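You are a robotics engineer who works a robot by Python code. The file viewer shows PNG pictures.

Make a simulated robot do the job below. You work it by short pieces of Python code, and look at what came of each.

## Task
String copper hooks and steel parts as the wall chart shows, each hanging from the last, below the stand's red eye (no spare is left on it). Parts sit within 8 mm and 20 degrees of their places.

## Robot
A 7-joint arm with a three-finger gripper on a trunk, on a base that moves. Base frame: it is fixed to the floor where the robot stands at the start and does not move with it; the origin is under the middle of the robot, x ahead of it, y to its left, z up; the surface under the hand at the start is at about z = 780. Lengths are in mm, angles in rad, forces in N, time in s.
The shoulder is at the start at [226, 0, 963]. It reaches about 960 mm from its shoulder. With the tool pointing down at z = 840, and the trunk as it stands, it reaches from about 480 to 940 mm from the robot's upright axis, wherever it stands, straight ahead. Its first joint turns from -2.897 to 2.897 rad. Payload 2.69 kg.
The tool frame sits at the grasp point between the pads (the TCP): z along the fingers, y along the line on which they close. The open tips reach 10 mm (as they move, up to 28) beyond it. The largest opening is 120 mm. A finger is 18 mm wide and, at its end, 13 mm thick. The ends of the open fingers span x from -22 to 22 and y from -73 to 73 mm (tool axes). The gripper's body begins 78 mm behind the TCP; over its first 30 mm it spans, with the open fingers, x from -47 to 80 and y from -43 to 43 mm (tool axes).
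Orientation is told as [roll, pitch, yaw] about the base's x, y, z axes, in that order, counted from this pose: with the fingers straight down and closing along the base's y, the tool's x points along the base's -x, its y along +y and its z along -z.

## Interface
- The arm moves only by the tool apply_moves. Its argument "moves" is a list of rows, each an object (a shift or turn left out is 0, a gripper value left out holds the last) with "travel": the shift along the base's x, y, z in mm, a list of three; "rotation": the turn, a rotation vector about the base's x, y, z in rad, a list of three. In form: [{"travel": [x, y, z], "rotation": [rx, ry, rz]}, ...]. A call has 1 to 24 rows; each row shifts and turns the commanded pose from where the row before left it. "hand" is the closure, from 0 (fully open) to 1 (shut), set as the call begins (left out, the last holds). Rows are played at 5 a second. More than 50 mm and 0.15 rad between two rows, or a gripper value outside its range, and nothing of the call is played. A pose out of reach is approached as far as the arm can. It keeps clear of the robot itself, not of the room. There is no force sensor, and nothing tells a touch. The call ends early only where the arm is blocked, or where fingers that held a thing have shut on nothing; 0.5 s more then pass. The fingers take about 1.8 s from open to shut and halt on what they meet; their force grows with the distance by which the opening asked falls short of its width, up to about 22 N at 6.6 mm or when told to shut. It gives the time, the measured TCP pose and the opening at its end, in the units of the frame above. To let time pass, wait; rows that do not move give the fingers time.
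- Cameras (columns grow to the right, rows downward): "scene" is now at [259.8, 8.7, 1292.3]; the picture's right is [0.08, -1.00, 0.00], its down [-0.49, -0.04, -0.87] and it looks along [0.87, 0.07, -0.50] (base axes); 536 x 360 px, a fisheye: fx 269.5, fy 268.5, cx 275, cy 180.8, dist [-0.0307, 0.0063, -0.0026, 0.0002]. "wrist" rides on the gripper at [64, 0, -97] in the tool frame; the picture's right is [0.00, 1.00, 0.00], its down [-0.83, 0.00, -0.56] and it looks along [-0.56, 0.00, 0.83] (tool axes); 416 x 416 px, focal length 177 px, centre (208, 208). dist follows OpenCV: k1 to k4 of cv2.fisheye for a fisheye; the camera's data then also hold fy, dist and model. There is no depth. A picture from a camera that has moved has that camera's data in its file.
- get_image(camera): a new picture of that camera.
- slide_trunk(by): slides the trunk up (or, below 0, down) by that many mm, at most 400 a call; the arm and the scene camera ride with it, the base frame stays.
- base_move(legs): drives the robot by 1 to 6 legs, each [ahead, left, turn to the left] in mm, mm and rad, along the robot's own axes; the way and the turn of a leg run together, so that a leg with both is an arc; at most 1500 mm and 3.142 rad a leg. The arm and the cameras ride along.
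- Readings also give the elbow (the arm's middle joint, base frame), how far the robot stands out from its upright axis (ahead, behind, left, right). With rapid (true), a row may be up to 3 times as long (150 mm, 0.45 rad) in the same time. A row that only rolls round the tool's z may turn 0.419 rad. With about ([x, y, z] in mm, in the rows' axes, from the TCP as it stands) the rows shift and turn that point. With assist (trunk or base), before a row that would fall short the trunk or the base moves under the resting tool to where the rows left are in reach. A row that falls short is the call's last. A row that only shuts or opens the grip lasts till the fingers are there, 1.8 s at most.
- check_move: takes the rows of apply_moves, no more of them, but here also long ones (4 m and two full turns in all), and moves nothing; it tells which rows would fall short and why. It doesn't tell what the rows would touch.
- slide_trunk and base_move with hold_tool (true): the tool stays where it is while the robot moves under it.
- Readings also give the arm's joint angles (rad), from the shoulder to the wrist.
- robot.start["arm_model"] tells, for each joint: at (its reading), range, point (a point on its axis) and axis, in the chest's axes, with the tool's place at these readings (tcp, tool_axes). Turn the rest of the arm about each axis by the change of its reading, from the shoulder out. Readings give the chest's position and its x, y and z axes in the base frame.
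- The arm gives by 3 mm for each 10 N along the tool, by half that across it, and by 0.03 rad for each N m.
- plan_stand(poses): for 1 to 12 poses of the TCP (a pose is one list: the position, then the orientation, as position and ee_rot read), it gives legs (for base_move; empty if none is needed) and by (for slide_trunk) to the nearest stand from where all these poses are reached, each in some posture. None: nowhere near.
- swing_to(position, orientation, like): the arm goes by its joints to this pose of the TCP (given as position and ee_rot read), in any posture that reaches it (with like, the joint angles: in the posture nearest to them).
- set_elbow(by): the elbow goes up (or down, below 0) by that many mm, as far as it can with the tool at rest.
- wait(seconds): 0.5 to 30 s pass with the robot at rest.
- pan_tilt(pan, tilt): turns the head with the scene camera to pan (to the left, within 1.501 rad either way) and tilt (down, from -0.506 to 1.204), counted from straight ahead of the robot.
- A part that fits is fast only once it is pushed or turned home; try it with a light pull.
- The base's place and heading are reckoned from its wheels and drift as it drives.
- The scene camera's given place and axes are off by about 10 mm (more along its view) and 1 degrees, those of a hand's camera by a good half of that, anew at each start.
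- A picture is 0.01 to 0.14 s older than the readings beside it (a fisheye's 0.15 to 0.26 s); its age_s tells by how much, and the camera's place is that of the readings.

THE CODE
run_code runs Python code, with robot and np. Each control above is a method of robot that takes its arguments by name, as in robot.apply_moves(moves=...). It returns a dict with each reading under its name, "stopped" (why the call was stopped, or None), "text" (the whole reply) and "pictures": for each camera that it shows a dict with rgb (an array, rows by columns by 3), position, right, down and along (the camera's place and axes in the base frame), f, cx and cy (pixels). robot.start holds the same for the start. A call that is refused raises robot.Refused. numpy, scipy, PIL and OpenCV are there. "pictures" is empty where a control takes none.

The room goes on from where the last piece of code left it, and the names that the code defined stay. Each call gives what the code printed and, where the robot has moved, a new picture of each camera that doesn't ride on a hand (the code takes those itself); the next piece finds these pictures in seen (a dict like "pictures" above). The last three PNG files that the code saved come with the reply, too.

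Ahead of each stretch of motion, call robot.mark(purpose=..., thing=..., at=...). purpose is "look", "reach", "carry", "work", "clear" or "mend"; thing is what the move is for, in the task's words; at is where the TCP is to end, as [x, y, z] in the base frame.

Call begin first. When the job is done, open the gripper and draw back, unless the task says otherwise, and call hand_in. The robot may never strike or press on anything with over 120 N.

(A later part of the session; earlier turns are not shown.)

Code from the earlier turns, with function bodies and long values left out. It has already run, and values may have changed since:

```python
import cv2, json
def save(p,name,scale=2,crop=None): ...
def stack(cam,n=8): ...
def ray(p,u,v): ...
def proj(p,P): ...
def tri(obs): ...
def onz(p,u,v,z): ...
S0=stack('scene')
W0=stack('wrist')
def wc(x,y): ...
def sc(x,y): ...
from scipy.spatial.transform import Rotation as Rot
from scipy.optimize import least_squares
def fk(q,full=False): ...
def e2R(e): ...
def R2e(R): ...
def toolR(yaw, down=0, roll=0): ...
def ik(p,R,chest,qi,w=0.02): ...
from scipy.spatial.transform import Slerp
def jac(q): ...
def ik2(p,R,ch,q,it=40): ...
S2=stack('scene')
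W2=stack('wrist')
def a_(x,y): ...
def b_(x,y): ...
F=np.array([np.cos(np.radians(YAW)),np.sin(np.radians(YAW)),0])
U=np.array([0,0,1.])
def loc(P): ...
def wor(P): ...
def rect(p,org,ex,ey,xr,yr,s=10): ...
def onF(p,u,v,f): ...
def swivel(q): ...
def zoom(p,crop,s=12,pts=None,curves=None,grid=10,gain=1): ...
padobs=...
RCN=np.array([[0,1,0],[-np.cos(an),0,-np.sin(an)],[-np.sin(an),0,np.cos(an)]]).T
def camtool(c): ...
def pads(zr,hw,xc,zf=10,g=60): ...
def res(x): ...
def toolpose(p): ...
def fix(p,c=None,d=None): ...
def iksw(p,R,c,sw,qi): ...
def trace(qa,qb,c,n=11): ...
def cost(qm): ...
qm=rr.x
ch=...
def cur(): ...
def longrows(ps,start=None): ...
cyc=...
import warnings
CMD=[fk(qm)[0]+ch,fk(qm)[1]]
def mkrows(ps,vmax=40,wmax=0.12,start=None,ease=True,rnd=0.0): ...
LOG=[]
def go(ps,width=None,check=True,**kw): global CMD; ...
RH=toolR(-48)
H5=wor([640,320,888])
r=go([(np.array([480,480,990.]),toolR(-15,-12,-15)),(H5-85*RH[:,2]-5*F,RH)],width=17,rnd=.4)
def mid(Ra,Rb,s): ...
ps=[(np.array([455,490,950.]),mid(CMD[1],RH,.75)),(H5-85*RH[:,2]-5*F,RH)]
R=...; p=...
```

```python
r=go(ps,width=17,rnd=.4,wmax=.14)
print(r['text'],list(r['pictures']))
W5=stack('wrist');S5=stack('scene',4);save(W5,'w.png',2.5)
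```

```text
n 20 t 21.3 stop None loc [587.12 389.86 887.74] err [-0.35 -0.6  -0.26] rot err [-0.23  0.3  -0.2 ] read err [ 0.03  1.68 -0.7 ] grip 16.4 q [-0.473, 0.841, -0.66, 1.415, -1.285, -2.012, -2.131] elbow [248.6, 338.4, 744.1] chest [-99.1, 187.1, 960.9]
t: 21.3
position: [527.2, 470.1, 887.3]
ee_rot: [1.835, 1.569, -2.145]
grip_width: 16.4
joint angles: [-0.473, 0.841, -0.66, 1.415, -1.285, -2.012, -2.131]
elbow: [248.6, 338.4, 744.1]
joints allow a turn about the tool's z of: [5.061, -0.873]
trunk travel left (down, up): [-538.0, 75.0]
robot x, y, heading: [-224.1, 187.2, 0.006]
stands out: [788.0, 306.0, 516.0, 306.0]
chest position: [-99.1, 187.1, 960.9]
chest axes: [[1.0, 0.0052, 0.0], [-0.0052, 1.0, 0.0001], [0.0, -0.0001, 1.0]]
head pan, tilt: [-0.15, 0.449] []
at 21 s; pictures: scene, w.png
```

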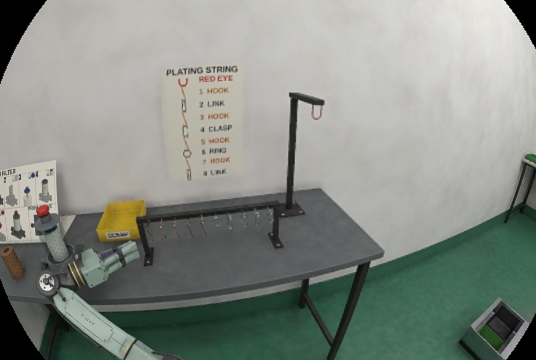

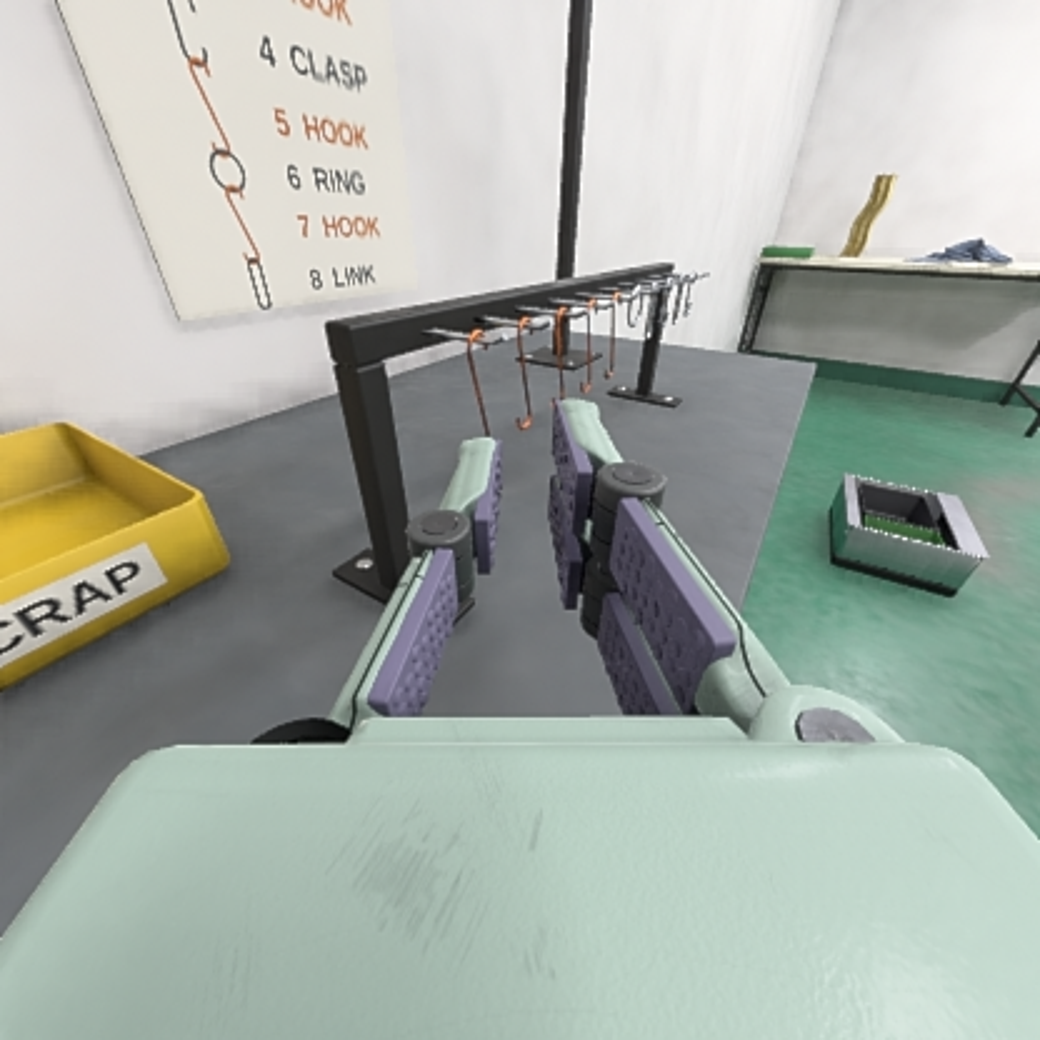

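```python
save(zoom(W5,(122,115,232,190),13,gain=1.3),'a.png',1);save(zoom(W5,(200,95,295,170),14,gain=1.3),'b.png',1);save(zoom(W5,(125,150,275,260),9,gain=1.3),'c.png',1)
```

```text
at 21 s; pictures: a.png, b.png, c.png
```

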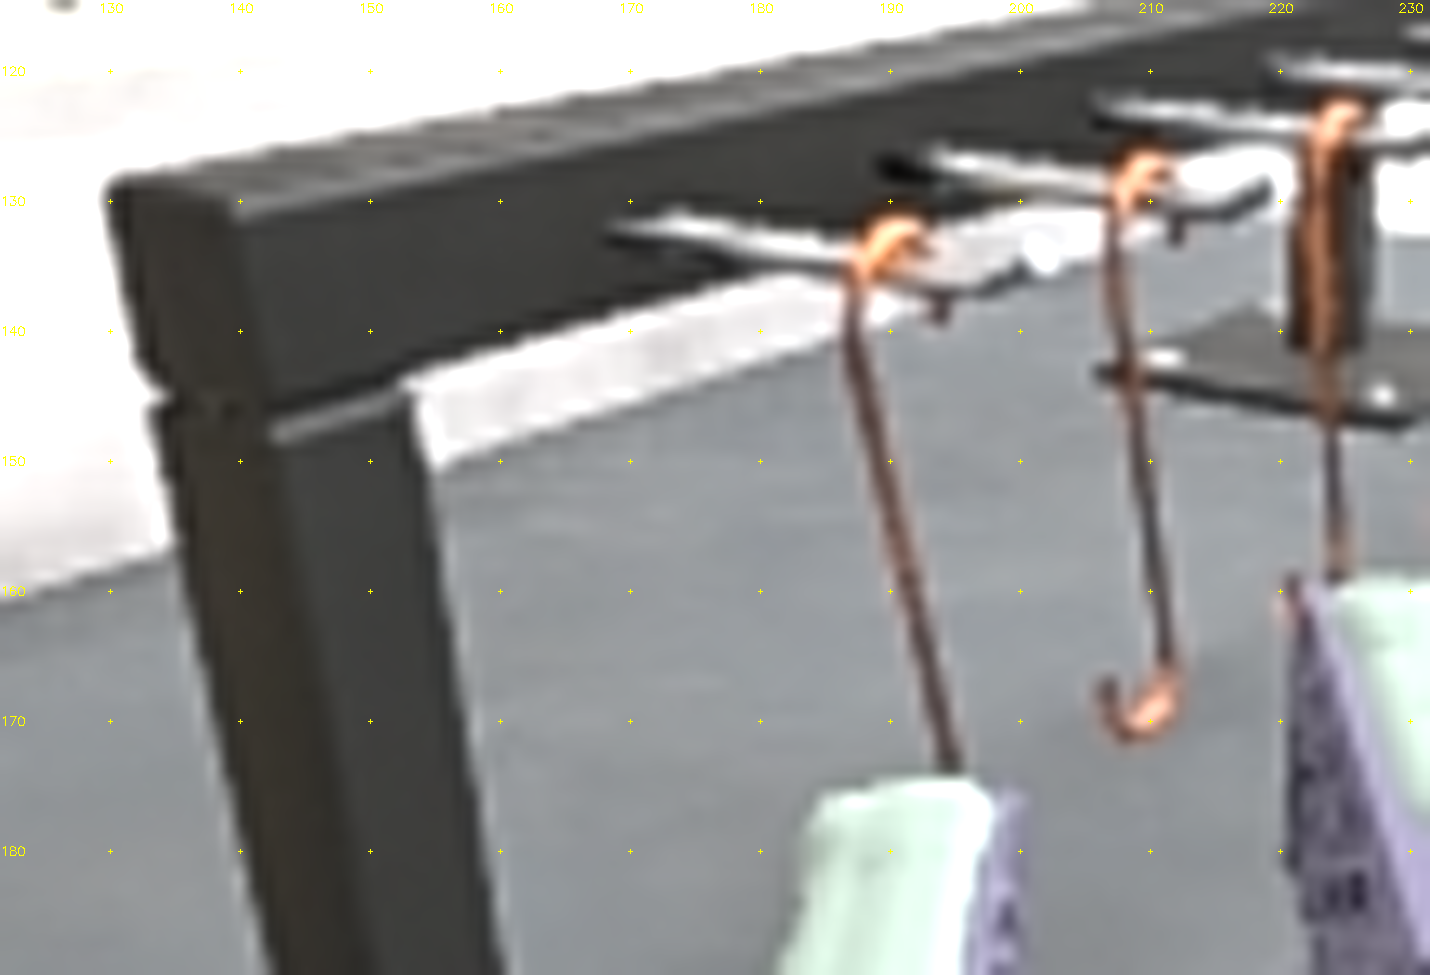

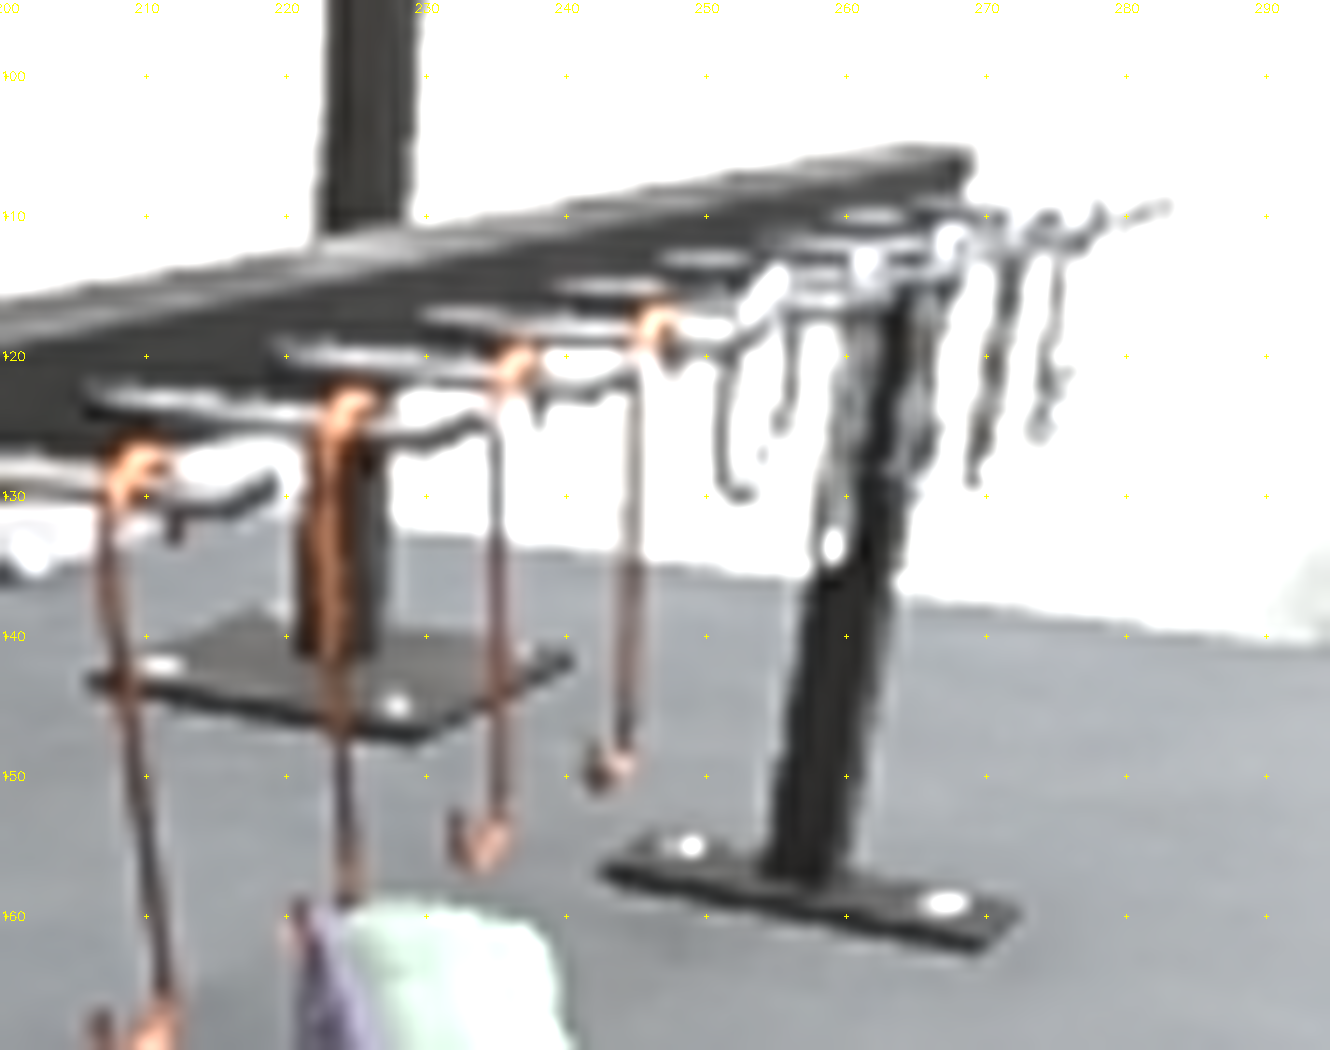

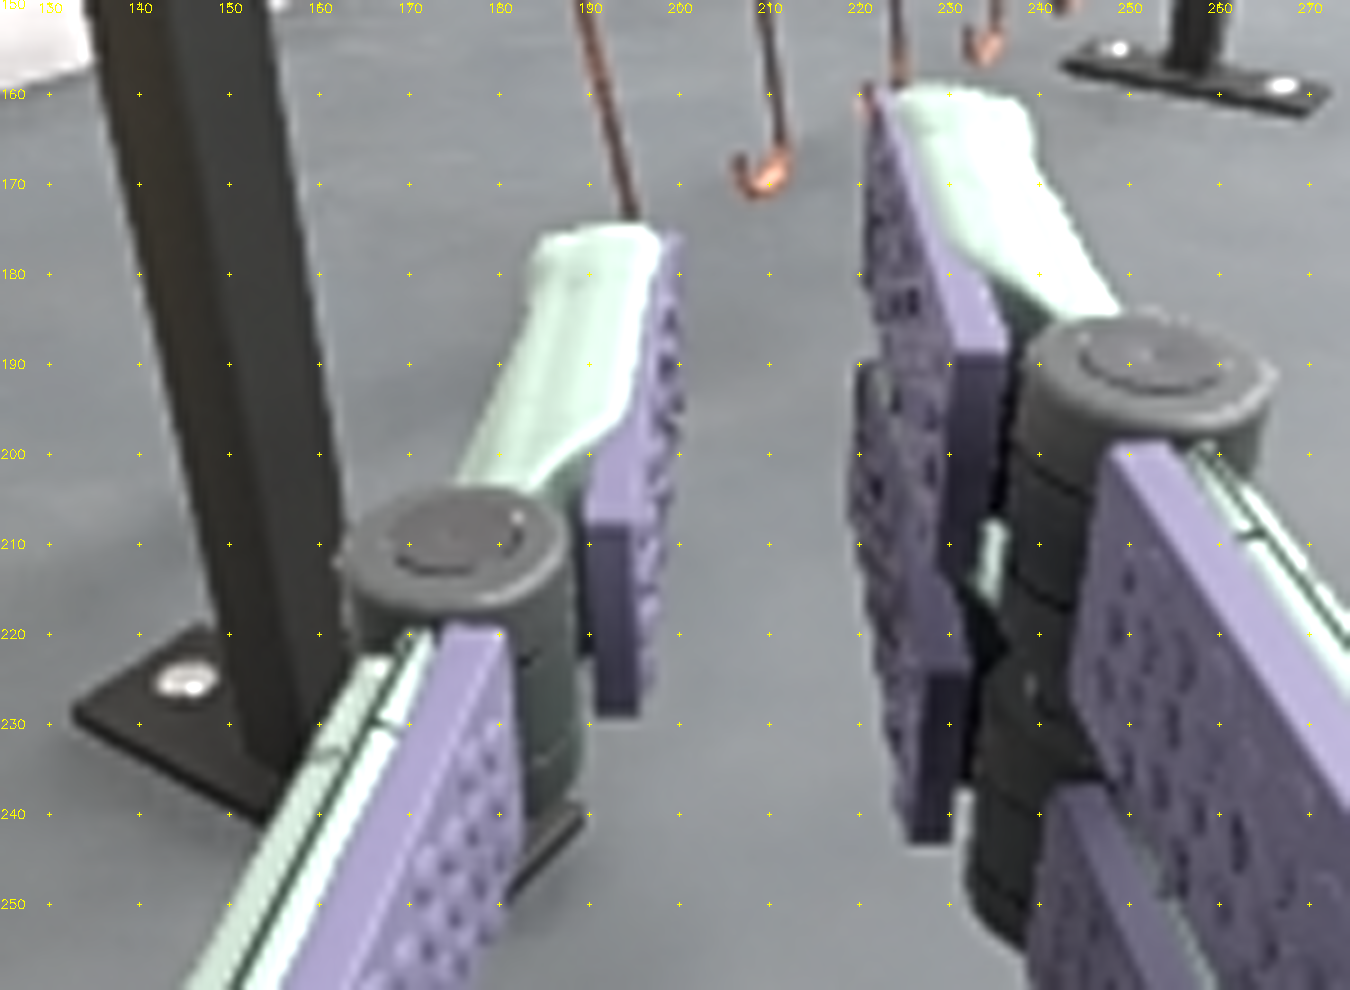

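```python
save(zoom(W2,(62,108,172,180),13,gain=1.2),'a.png',1);save(zoom(W2,(165,108,275,180),13,gain=1.2),'b.png',1);save(zoom(W2,(268,108,378,180),13,gain=1.2),'c.png',1)
```

```text
at 21 s; pictures: a.png, b.png, c.png
```

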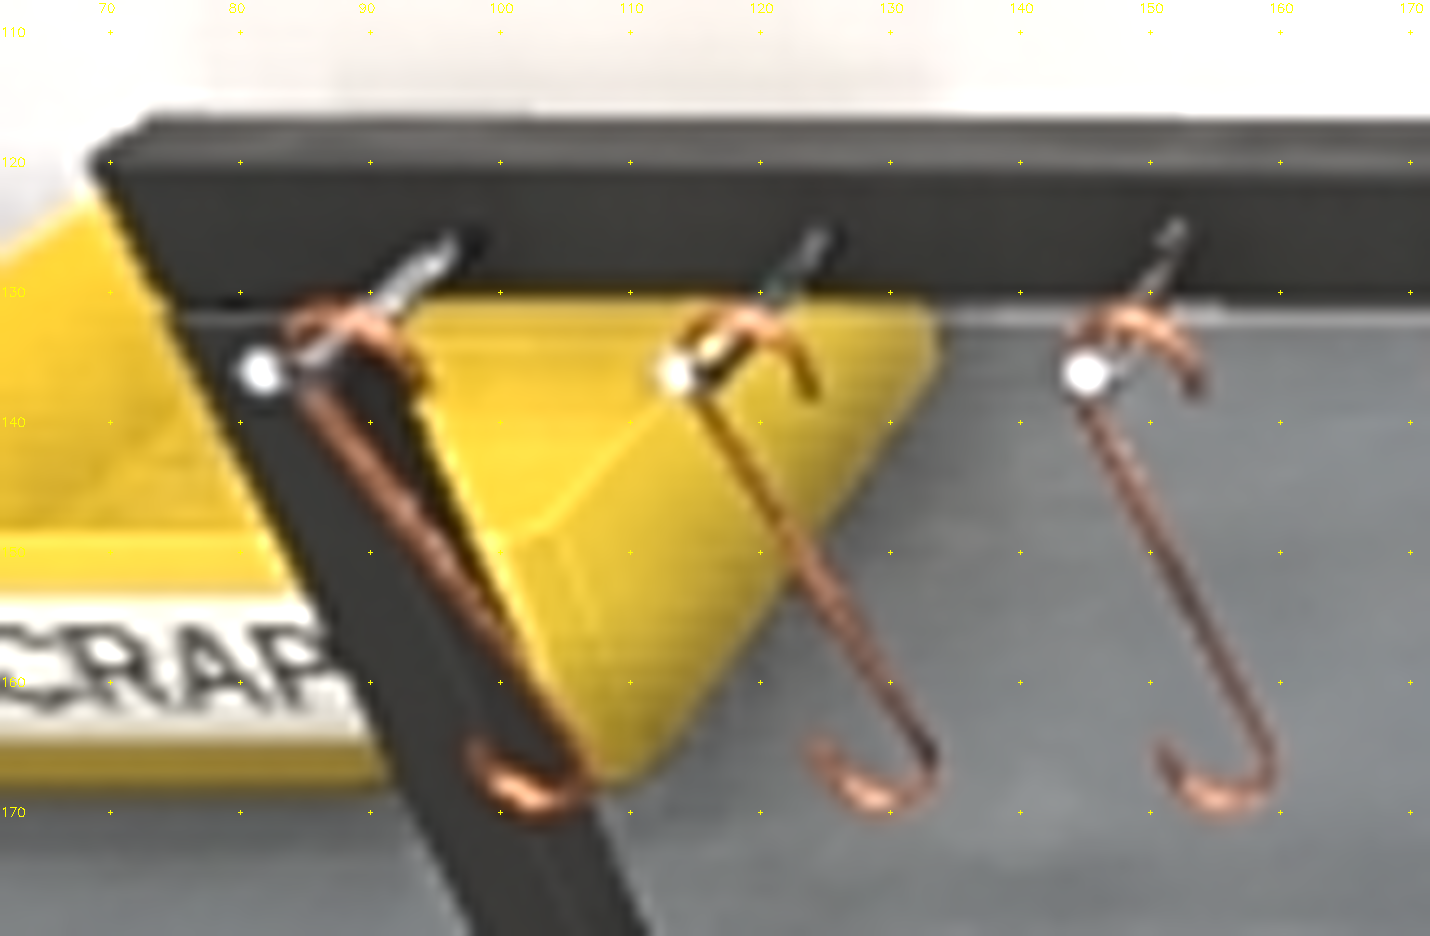

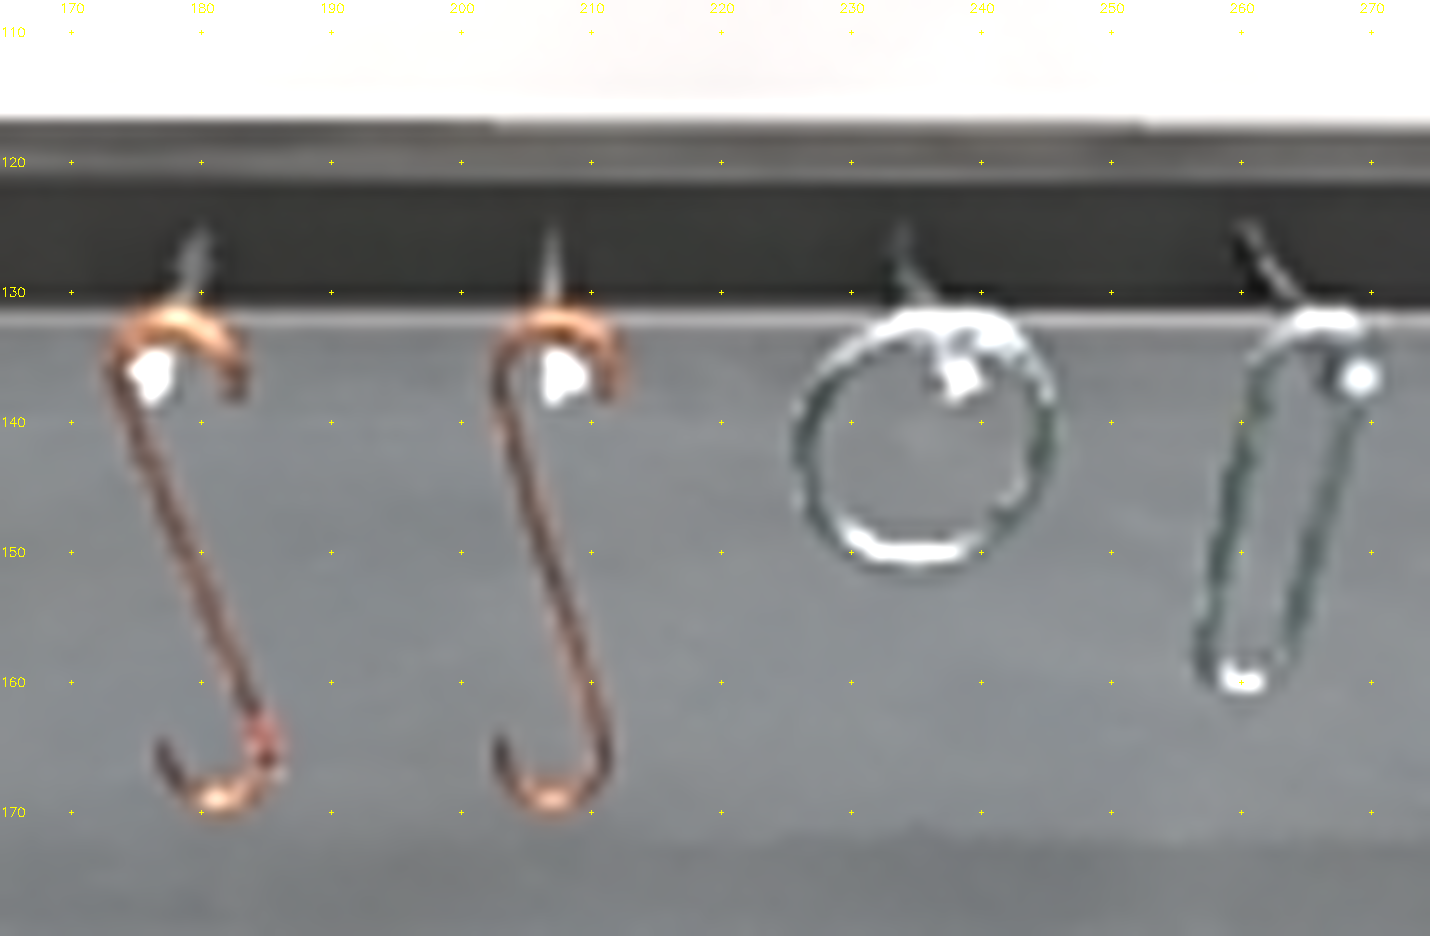

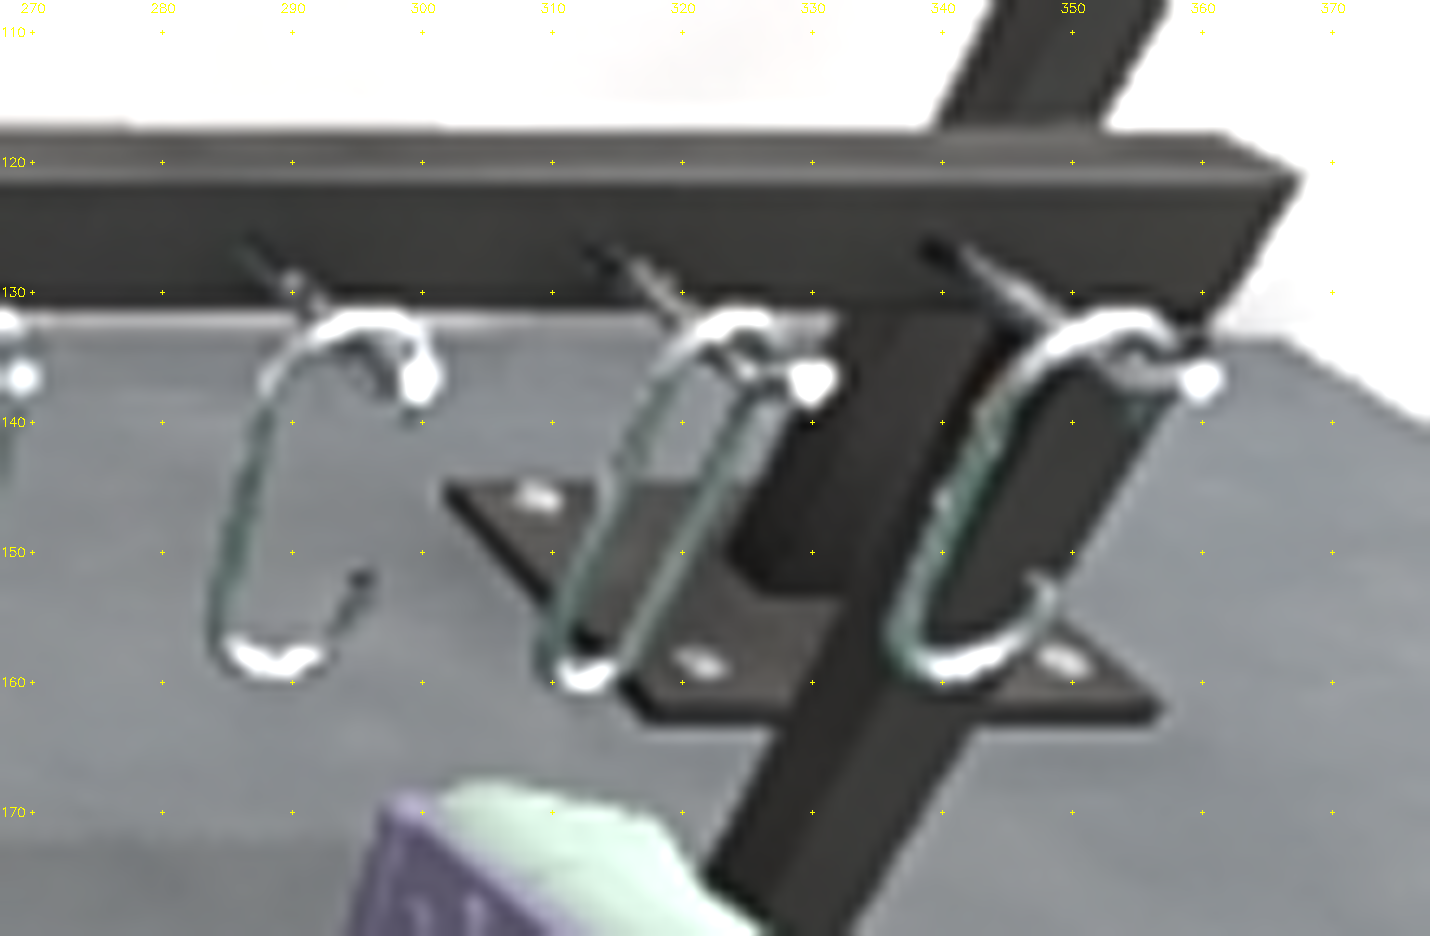

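```python
save(zoom(S5,(130,195,315,272),8,gain=1.6),'a.png',1);save(zoom(S2,(95,180,285,230),8,gain=1.6),'b.png',1)
save(np.hstack([zoom(S5,(283,85,333,135),11,gain=1.2),zoom(S2,(252,65,292,115),11,gain=1.2),zoom(S0,(298,80,348,130),11,gain=1.2)]),'c.png',1)
```

```text
at 21 s; pictures: a.png, b.png, c.png
```

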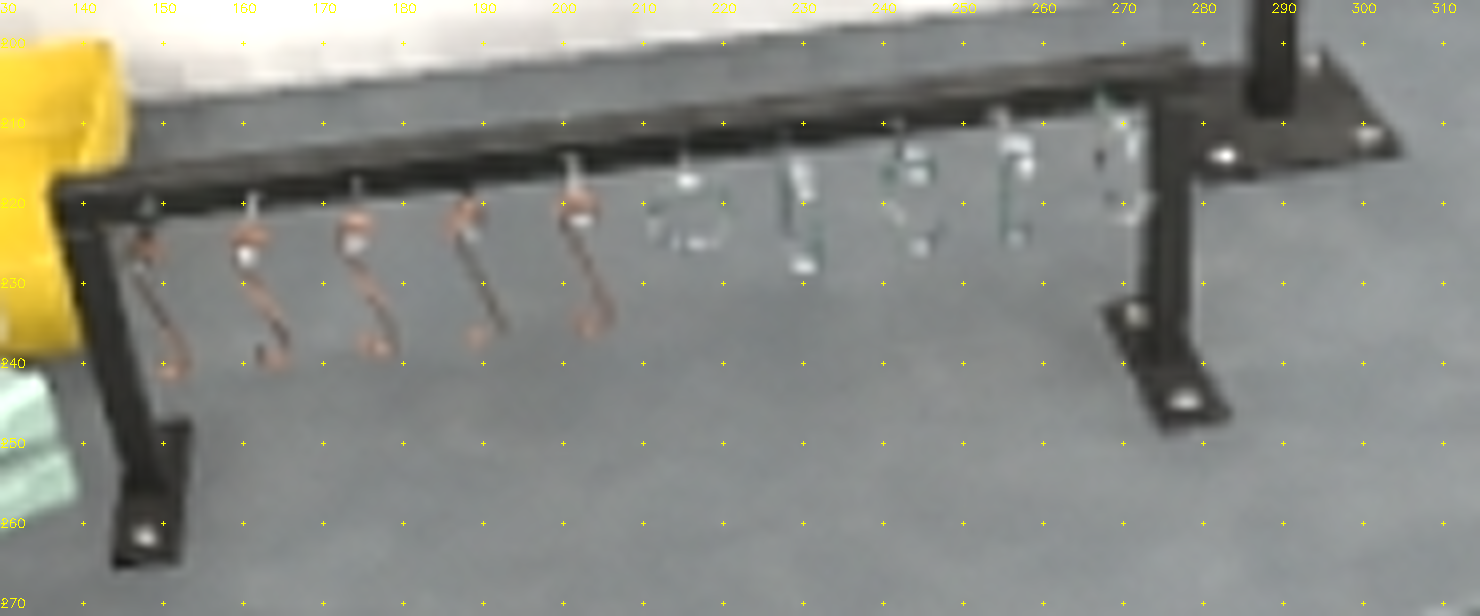

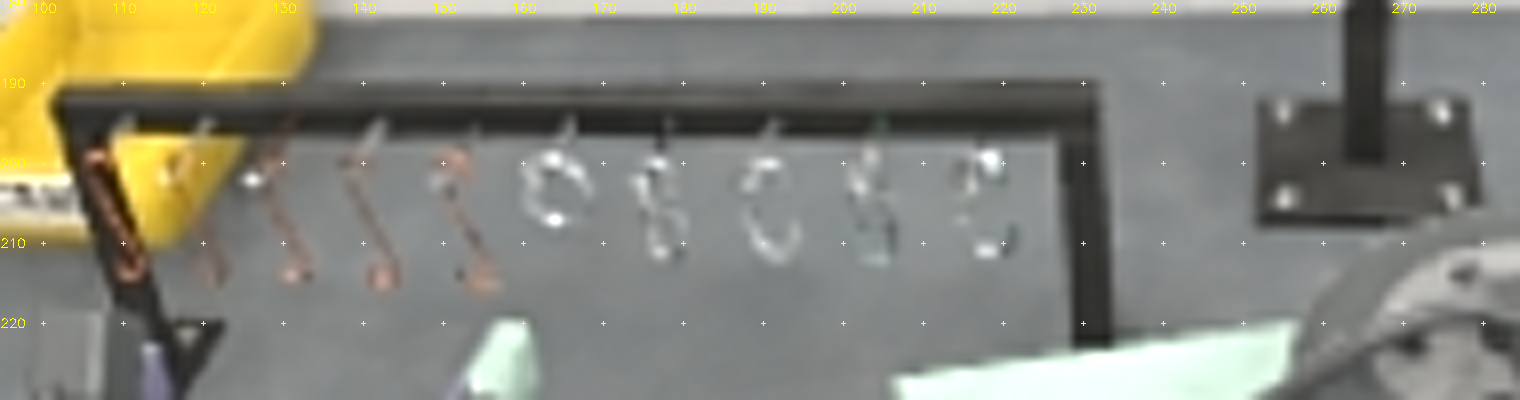

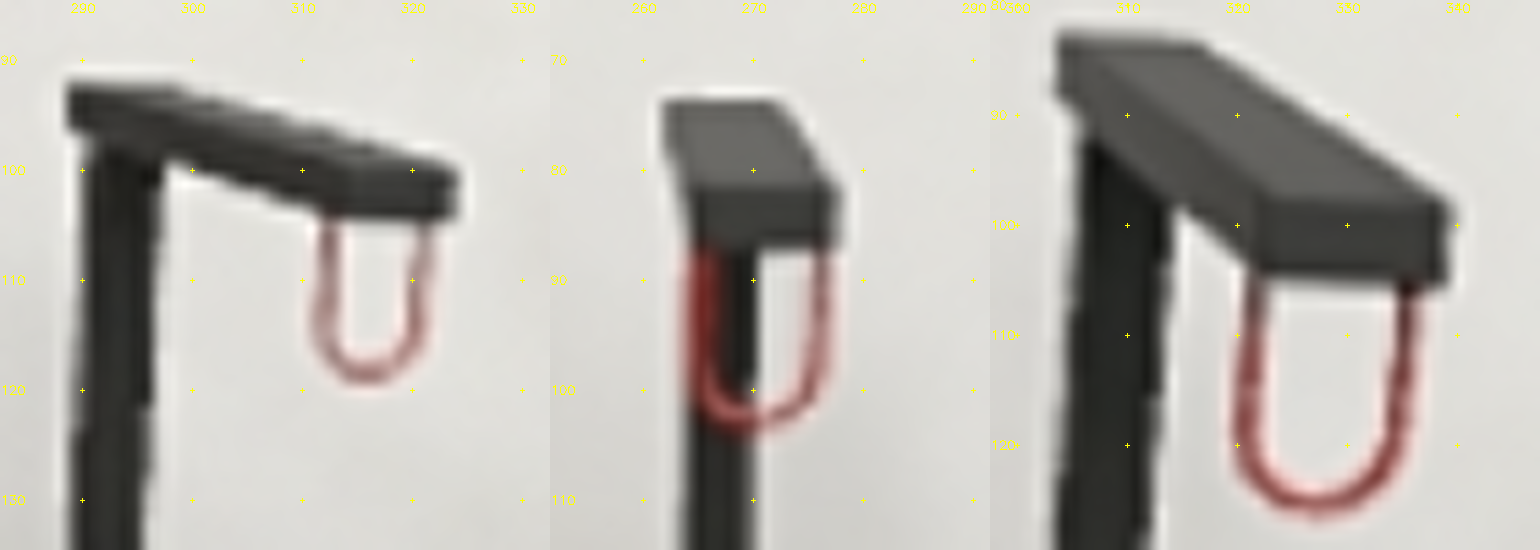

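```python
def w0(x,y): return (100+x/7-.5,200+y/7-.5)
def s0(x,y): return (90+x/7-.5,210+y/7-.5)
def s3(x,y): return (x/3-.5,y/3-.5)
VIEWS={'W0':(W0,0),'W2':(W2,1),'W5':(W5,2),'S0':(S0,0),'S2':(S2,1),'S5':(S5,2)}
OBS={'W2':{'t0':(207.3,132.2),'t1':(177.7,132.2),'t2':(147.6,132.2),'t3':(117.7,132.1),'t4':(87.5,131.9),'b0':(206.9,169.3),'b1':(181.5,169.2),'b2':(155.6,169),'b3':(129.6,169),'b4':(103.3,168.8),
 'u1':(182.7,137.5),'u2':(153.5,137.5),'u3':(124,137.5),'v0':(203,164.7),'v1':(177,164.9),'v2':(151,165.2),
 'k4':(81.7,136.2),'k3':(113.5,136.3),'k2':(145.1,136.2),'k1':(176.1,136.2),'k0':(207.8,136.3),'k-1':(238.4,136.4),'k-2':(269.2,136.5),'k-3':(299.8,136.6),'k-4':(330,136.7),'k-5':(360,136.7),
 'FTL':(67.8,120.3),'BTL':(73,116.4),'FTR':(368,121.2),'BTR':(361.5,117.5),'r4':(97.5,126),'r3':(125,126),'r-5':(339.3,126.6),'r-4':(313.3,126.7),'SBL':(308.8,145.7),'SFL':(321.5,158.4),'SFR':(349.3,158.3)},
'W5':{'t4':(190.2,132.2),'t3':(209.6,127),'t2':(224.6,122.9),'t1':(236.6,119.6),'t0':(246.5,117),'b3':(209,170.8),'b1':(233.6,156.2),'b0':(242.8,150.8),'u4':(193.8,138.7),'u3':(212,132.8),'v3':(206.7,167.3),'v1':(232.2,153.1),'v2':(221,159.4),
 'k4':(201.7,134),'r4':(169,132),'r3':(190,127),'r2':(206.3,123),'FTL':(139.3,130.6),'BTL':(129.3,128.2),'FTR':(269.2,105.4),'SBL':(211,142),'SFL':(227.9,144.9),'RRB':(249,155),'RRF':(267,159),'RLB':(145.3,225)},
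'W0':{'t0':w0(823,311),'b0':w0(815,152),'t1':w0(1000,294),'b1':w0(965,133),'t2':w0(1177,273),'b2':w0(1125,117),'k2':w0(1187,225),'k-4':w0(126,345),'r0':w0(835,385),'RRB':w0(190,242),'SBL':w0(192,570)},
'S0':{'RRF':s0(1237,513),'RLF':s0(184,461),'RLB':s0(230,355),'SBL':s0(1372,97),'SFL':s0(1389,202),'SFR':s3(938,713),'BTR':s0(1256,149),'b1':s0(455,360),'b2':s0(358,355),'EYE':(327.2,125.4),'ABL':(303.4,82.4),'AFR':(339.6,98)},
'S2':{'SBL':(255,193.3),'SBR':(274.9,193.5),'SFL':(255.1,204.3),'SFR':(276.2,204.2),'RLB':(117.8,221.5),'BTR':(231.8,189.7),'FTL':(100.7,192),'k2':(126.1,201.9),'b0':(155,215.7),'b1':(142.6,215.1),'b4':(111,214),'EYE':(270.5,103.1),'ABL':(261.5,73.6),'AFR':(278,81.5)},
'S5':{'SFL':(282.6,214),'SFR':(300.6,211.4),'SBR':(293.6,202.2),'RRB':(271.5,233.7),'RRF':(277.7,244.6),'RLF':(147.7,261.7),'BTR':(277.8,200.2),'BTL':(136.5,216.2),'k3':(160.3,226.5),'k2':(174,225),'k0':(202.2,222.2),'b4':(151,241.4),'b2':(176.6,238.7),'EYE':(315.8,118.6),'ABL':(288.5,92.3),'AFR':(324.3,100.2)}}
PADO=[(119.9,padobs),(16.4,np.array([(200.3,175),(200.6,195),(194.7,207.7),(195.7,229.2),(221.5,159),(220.3,181),(231,188.6),(229.3,213.5),(219.5,190),(218.6,207.5),(227.3,224),(225.5,243.3)]))]
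def Rz(a): return np.array([[np.cos(a),-np.sin(a),0],[np.sin(a),np.cos(a),0],[0,0,1]])
def rv(v): return cv2.Rodrigues(np.array(v,float))[0]
def prior():
    P=dict(ct=([0,0,0],7),cr=([0,0,0],.011),f=([177.3],.3),st=([0,0,0],12),sr=([0,0,0],.018),sf=([1.],.002),b0=([0,0,0],[12,12,.012]),b1=([0,0,0],[10,10,.01]),
     org=([610,266,925],50),yaw=([.14],.1),s=([35],5),Lh=([49],5),r=([5.2],2),tip=([2],2),fb=([25],10),zt=([5],5),bd=([14],5),bl=([190],20),pk=([-12,1],10),zr=([-2.2],.3),zs=([785],6),sl=([185],20),sd=([30],10),
     sorg=([880,-12],50),syaw=([.14],.1),sh=([35],10),EYE=([709,-44,1149],50),ABL=([880,0,1200],100),AFR=([700,-55,1200],100),pl=([47],10),hw=([8.7],.5),xc=([12.8],.5),zf=([10,27],[.5,2]),tilt=([0,0],.01),gap=([0.],.3))
    for k in VIEWS: P['d'+k]=([0]*6,[.5,.5,.5,.002,.002,.002])
    return P
def point(X,n):
    if n in X and len(X[n])==3: return X[n]
    s=X['s'][0];c=-.5*s
    if n[0]=='S':
        return np.r_[X['sorg'],X['zs']+1]+Rz(X['syaw'][0])@np.array([1 if n[1]=='B' else -1,1 if n[2]=='L' else -1,0])*X['sh'][0]
    if n[0]=='R': v=[X['fb'][0]+X['bd'][0]/2+X['sd'][0]*(1 if n[2]=='B' else -1),c+X['sl'][0]*(1 if n[1]=='L' else -1),X['zs'][0]-X['org'][2]]
    elif n[0] in 'FB': v=[X['fb'][0]+(X['bd'][0] if n[0]=='B' else 0),c+X['bl'][0]*(1 if n[2]=='L' else -1),X['zt'][0]]
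    else:
        l=int(n[1:])*s;r=X['r'][0];L=X['Lh'][0];t=X['tip'][0]
        v={'t':[0,l,0],'b':[0,l,-L],'u':[0,l-r,-r-t],'v':[0,l+r,-L+r+t],'k':[X['pk'][0],l,X['pk'][1]],'r':[X['fb'][0],l,X['zr'][0]]}[n[0]]
    return X['org']+Rz(X['yaw'][0])@np.array(v)
def view(X,p,b=2,d=np.zeros(6)):
    if p.get('model')=='fisheye':
        Rc=np.array([p['right'],p['down'],p['along']]).T;o=p['position']+Rc@X['st']+d[:3];Rc=rv(d[3:])@Rc@rv(X['sr'])
        q=dict(p);q['f']=p['f']*X['sf'][0];q['fy']=p['fy']*X['sf'][0]
    else:
        Rc=np.array([p['right'],p['down'],p['along']]).T;Rt=rv(d[3:])@Rc@RCN.T
        o=p['position']+d[:3]+Rt@X['ct'];Rc=Rt@RCN@rv(X['cr']);q=dict(rgb=p['rgb'],f=X['f'][0],cx=207.5,cy=207.5)
    if b!=2:
        B=X['b%d'%b];c0=np.array([-200,50,0.]);o=Rz(B[2])@(o-c0)+c0+[B[0],B[1],0];Rc=Rz(B[2])@Rc
    q.update(position=o,right=Rc[:,0],down=Rc[:,1],along=Rc[:,2]);return q
def ctool(X):
    k=camtool(np.r_[X['ct'],X['cr']]);k['f']=X['f'][0];return k
def BA(over={},verbose=True,extra=None):
    P=prior();P.update(over);ks=list(P);x0=np.concatenate([np.array(P[k][0],float) for k in ks]);sg=np.concatenate([np.ones(len(P[k][0]))*P[k][1] for k in ks]);ix=np.cumsum([0]+[len(P[k][0]) for k in ks])
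    un=lambda x:{k:x[ix[i]:ix[i+1]] for i,k in enumerate(ks)}
    def parts(X):
        out={}
        for k,(p,b) in VIEWS.items():
            if OBS.get(k): out[k]=proj(view(X,p,b,X['d'+k]),[point(X,n) for n in OBS[k]])-np.array(list(OBS[k].values()))
        for i,(g,o) in enumerate(PADO):
            Q=pads(X['zf'][i]-X['pl'][0],X['hw'][0],X['xc'][0],X['zf'][i],g/2+X['gap'][0]);Q[:,1]+=np.sign(Q[:,1])*(Q[:,2]-X['zf'][i]+20)*X['tilt'][i]
            out['pad%d'%i]=(proj(ctool(X),Q)-o)*.7
        if extra: out.update(extra(X))
        return out
    def f(z):
        X=un(x0+z*sg);e=np.concatenate([v.ravel() for v in parts(X).values()])/.35
        return np.r_[np.sign(e)*np.sqrt(8*(np.sqrt(1+e*e/4)-1)),z]
    r=least_squares(f,np.zeros(len(x0)),max_nfev=60);X=un(x0+r.x*sg);SD=un(np.sqrt(np.diag(np.linalg.inv(r.jac.T@r.jac)))*sg)
    if verbose:
        print('cost',r.cost,{k:round(float(np.sqrt((v**2).mean())),2) for k,v in parts(X).items()})
        for k in ks:
            if (verbose is True and k[0]!='d') or (verbose is not True and k in verbose): print(k,np.round(X[k],3).tolist(),'+-',np.round(SD[k],3).tolist())
    return X
X=BA()
_=BA(dict(f=([177.3],5),sf=([1.],.03)),verbose=['f','sf','ct','cr','org','s'])
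print(loc(point(X,'t4')),loc(X['EYE']))
```

```text
cost 19978.54988537125 {'W0': 79.21, 'W2': 66.98, 'W5': 53.53, 'S0': 47.54, 'S2': 62.45, 'S5': 0.59, 'pad0': 1.8, 'pad1': 0.95}
ct [9.019, -2.683, -14.494] +- [0.407, 0.291, 0.791]
cr [-0.033, -0.003, -0.022] +- [0.002, 0.002, 0.002]
f [171.48] +- [0.284]
st [55.68, -76.168, -107.994] +- [3.969, 3.54, 4.35]
sr [-0.04, 0.026, -0.063] +- [0.004, 0.004, 0.003]
sf [0.986] +- [0.002]
b0 [21.417, -21.411, -0.021] +- [1.693, 2.991, 0.003]
b1 [0.683, -42.938, -0.023] +- [1.415, 3.073, 0.003]
org [656.693, 214.891, 901.847] +- [1.775, 2.281, 0.859]
yaw [0.164] +- [0.003]
s [45.604] +- [0.305]
Lh [65.95] +- [0.555]
r [7.177] +- [0.229]
tip [0.619] +- [0.332]
fb [36.308] +- [0.477]
zt [4.585] +- [0.348]
bd [20.719] +- [0.678]
bl [251.953] +- [1.703]
pk [-14.951, 1.418] +- [0.45, 0.284]
zr [-3.449] +- [0.216]
zs [731.078] +- [2.079]
sl [249.551] +- [1.776]
sd [36.37] +- [0.758]
sorg [972.535, -147.951] +- [4.423, 4.892]
syaw [0.163] +- [0.009]
sh [44.342] +- [0.479]
EYE [793.904, -160.758, 1208.738] +- [6.107, 4.864, 2.544]
ABL [1001.413, -104.855, 1262.726] +- [8.466, 4.608, 2.867]
AFR [780.75, -177.918, 1277.808] +- [5.993, 5.003, 2.698]
pl [48.811] +- [0.449]
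hw [9.453] +- [0.119]
xc [14.041] +- [0.15]
zf [7.021, 25.629] +- [0.456, 0.561]
tilt [-0.046, -0.018] +- [0.006, 0.005]
gap [2.372] +- [0.164]
cost 16366.661850271294 {'W0': 61.1, 'W2': 38.65, 'W5': 32.11, 'S0': 31.54, 'S2': 43.65, 'S5': 3.77, 'pad0': 5.58, 'pad1': 1.34}
ct [-14.335, -2.113, 33.724] +- [0.368, 0.224, 0.813]
cr [-0.119, -0.01, 0.0] +- [0.003, 0.002, 0.002]
f [98.085] +- [0.755]
sf [0.647] +- [0.005]
org [661.344, 146.672, 923.548] +- [1.845, 2.958, 0.842]
s [62.695] +- [0.539]
[675.84 303.77 901.85] [ 763.81 -269.68 1208.74]
at 21 s; pictures: none, as the robot has not moved
```

```python
_point=point
def point(X,n):
    if n in('b0','b1'): n='b0'+n[1]
    return _point(X,n)
X=BA()
_=BA(dict(f=([177.3],5),sf=([1.],.03)),verbose=['f','sf','ct','cr','org','s'])
print(loc(point(X,'t4')),loc(X['EYE']))
```

```text
cost 94.40461164681528 {'W0': 0.43, 'W2': 0.18, 'W5': 0.27, 'S0': 0.2, 'S2': 0.24, 'S5': 0.25, 'pad0': 0.29, 'pad1': 0.36}
ct [3.735, -3.708, -10.673] +- [0.28, 0.248, 0.613]
cr [0.0, 0.01, -0.002] +- [0.002, 0.002, 0.001]
f [177.305] +- [0.28]
st [-3.22, 4.742, -19.245] +- [2.609, 2.287, 2.898]
sr [0.023, 0.018, -0.023] +- [0.003, 0.003, 0.002]
sf [1.0] +- [0.002]
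b0 [1.251, 1.217, 0.003] +- [1.226, 2.528, 0.003]
b1 [-1.476, -0.667, 0.001] +- [1.138, 2.415, 0.003]
org [621.576, 269.604, 918.479] +- [1.22, 1.535, 0.612]
yaw [0.157] +- [0.003]
s [37.722] +- [0.196]
Lh [53.621] +- [0.352]
r [5.836] +- [0.174]
tip [1.028] +- [0.242]
fb [28.97] +- [0.32]
zt [4.642] +- [0.209]
bd [15.006] +- [0.431]
bl [207.185] +- [1.099]
pk [-13.83, 0.341] +- [0.298, 0.193]
zr [-2.59] +- [0.174]
zs [788.67] +- [1.321]
sl [199.79] +- [1.127]
sd [29.486] +- [0.427]
sorg [877.181, -20.617] +- [2.865, 3.199]
syaw [0.156] +- [0.008]
sh [35.811] +- [0.324]
EYE [713.555, -46.97, 1163.646] +- [4.094, 3.207, 1.586]
ABL [881.448, -2.769, 1219.064] +- [6.042, 3.083, 1.829]
AFR [703.807, -63.569, 1218.393] +- [4.197, 3.32, 1.689]
pl [46.748] +- [0.317]
hw [8.707] +- [0.089]
xc [12.929] +- [0.11]
zf [9.956, 27.387] +- [0.437, 0.502]
tilt [-0.024, -0.038] +- [0.005, 0.004]
gap [0.855] +- [0.124]
cost 94.1533243924475 {'W0': 0.43, 'W2': 0.19, 'W5': 0.27, 'S0': 0.19, 'S2': 0.23, 'S5': 0.25, 'pad0': 0.29, 'pad1': 0.36}
ct [3.69, -3.709, -10.637] +- [0.353, 0.249, 0.78]
cr [0.0, 0.01, -0.002] +- [0.002, 0.002, 0.001]
f [177.098] +- [0.832]
sf [0.995] +- [0.007]
org [621.781, 269.046, 918.359] +- [1.254, 1.746, 0.639]
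s [37.813] +- [0.248]
[650.45 331.34 918.48] [ 700.07 -145.82 1163.65]
at 21 s; pictures: none, as the robot has not moved
```

```python
YAW=9.0
F=np.array([np.cos(np.radians(YAW)),np.sin(np.radians(YAW)),0]);Lf=np.array([-F[1],F[0],0]);MF=np.array([F,Lf,U])
def hook2d(L=53.6,r=5.8,t=1.2,n=14):
    # (u toward the top tip, z), origin at the apex of the wire's centre line
    d=L-2*r;a=np.arcsin(2*r/d)
    th=np.linspace(0,np.pi+a,n);top=np.c_[r*np.cos(th),-r+r*np.sin(th)]
    top=np.vstack([[r,-r-t],top]);bot=(np.array([0,-L])-top)[::-1]
    return np.vstack([top,np.linspace(top[-1],bot[0],22)[1:-1],bot])
def place(c2,org,eu,ez=U): return np.array(org)+c2[:,:1]*eu+c2[:,1:]*ez
T5=point(X,'t4');G=T5-45*U-18.5*RH[:,2]
print(G,loc(G))
robot.mark(purpose='reach',thing='first copper hook',at=list(G))
r=go([(G-26*RH[:,2],RH)],vmax=18)
W6=stack('wrist');v=view(X,W6)
cs=[proj(v,place(hook2d(),point(X,'t%d'%i),-Lf)) for i in range(5)]
save(np.hstack([zoom(W6,(180,110,260,220),9),zoom(W6,(180,110,260,220),9,curves=cs)]),'a.png',1);save(W6,'w.png',2.5)
```

```text
[585.63 432.39 873.48] [646.06 335.45 873.48]
n 4 t 22.4 stop None loc [632.64 356.98 872.9 ] err [ 0.74 -0.28 -0.57] rot err [-0.23  0.24 -0.07] read err [ 0.29  0.15 -0.58] grip 16.4 q [-0.553, 0.798, -0.429, 1.337, -1.372, -1.838, -2.08] elbow [231.6, 346.4, 732.3] chest [-98.8, 185.4, 961.3]
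at 22 s; pictures: scene, a.png, w.png
```

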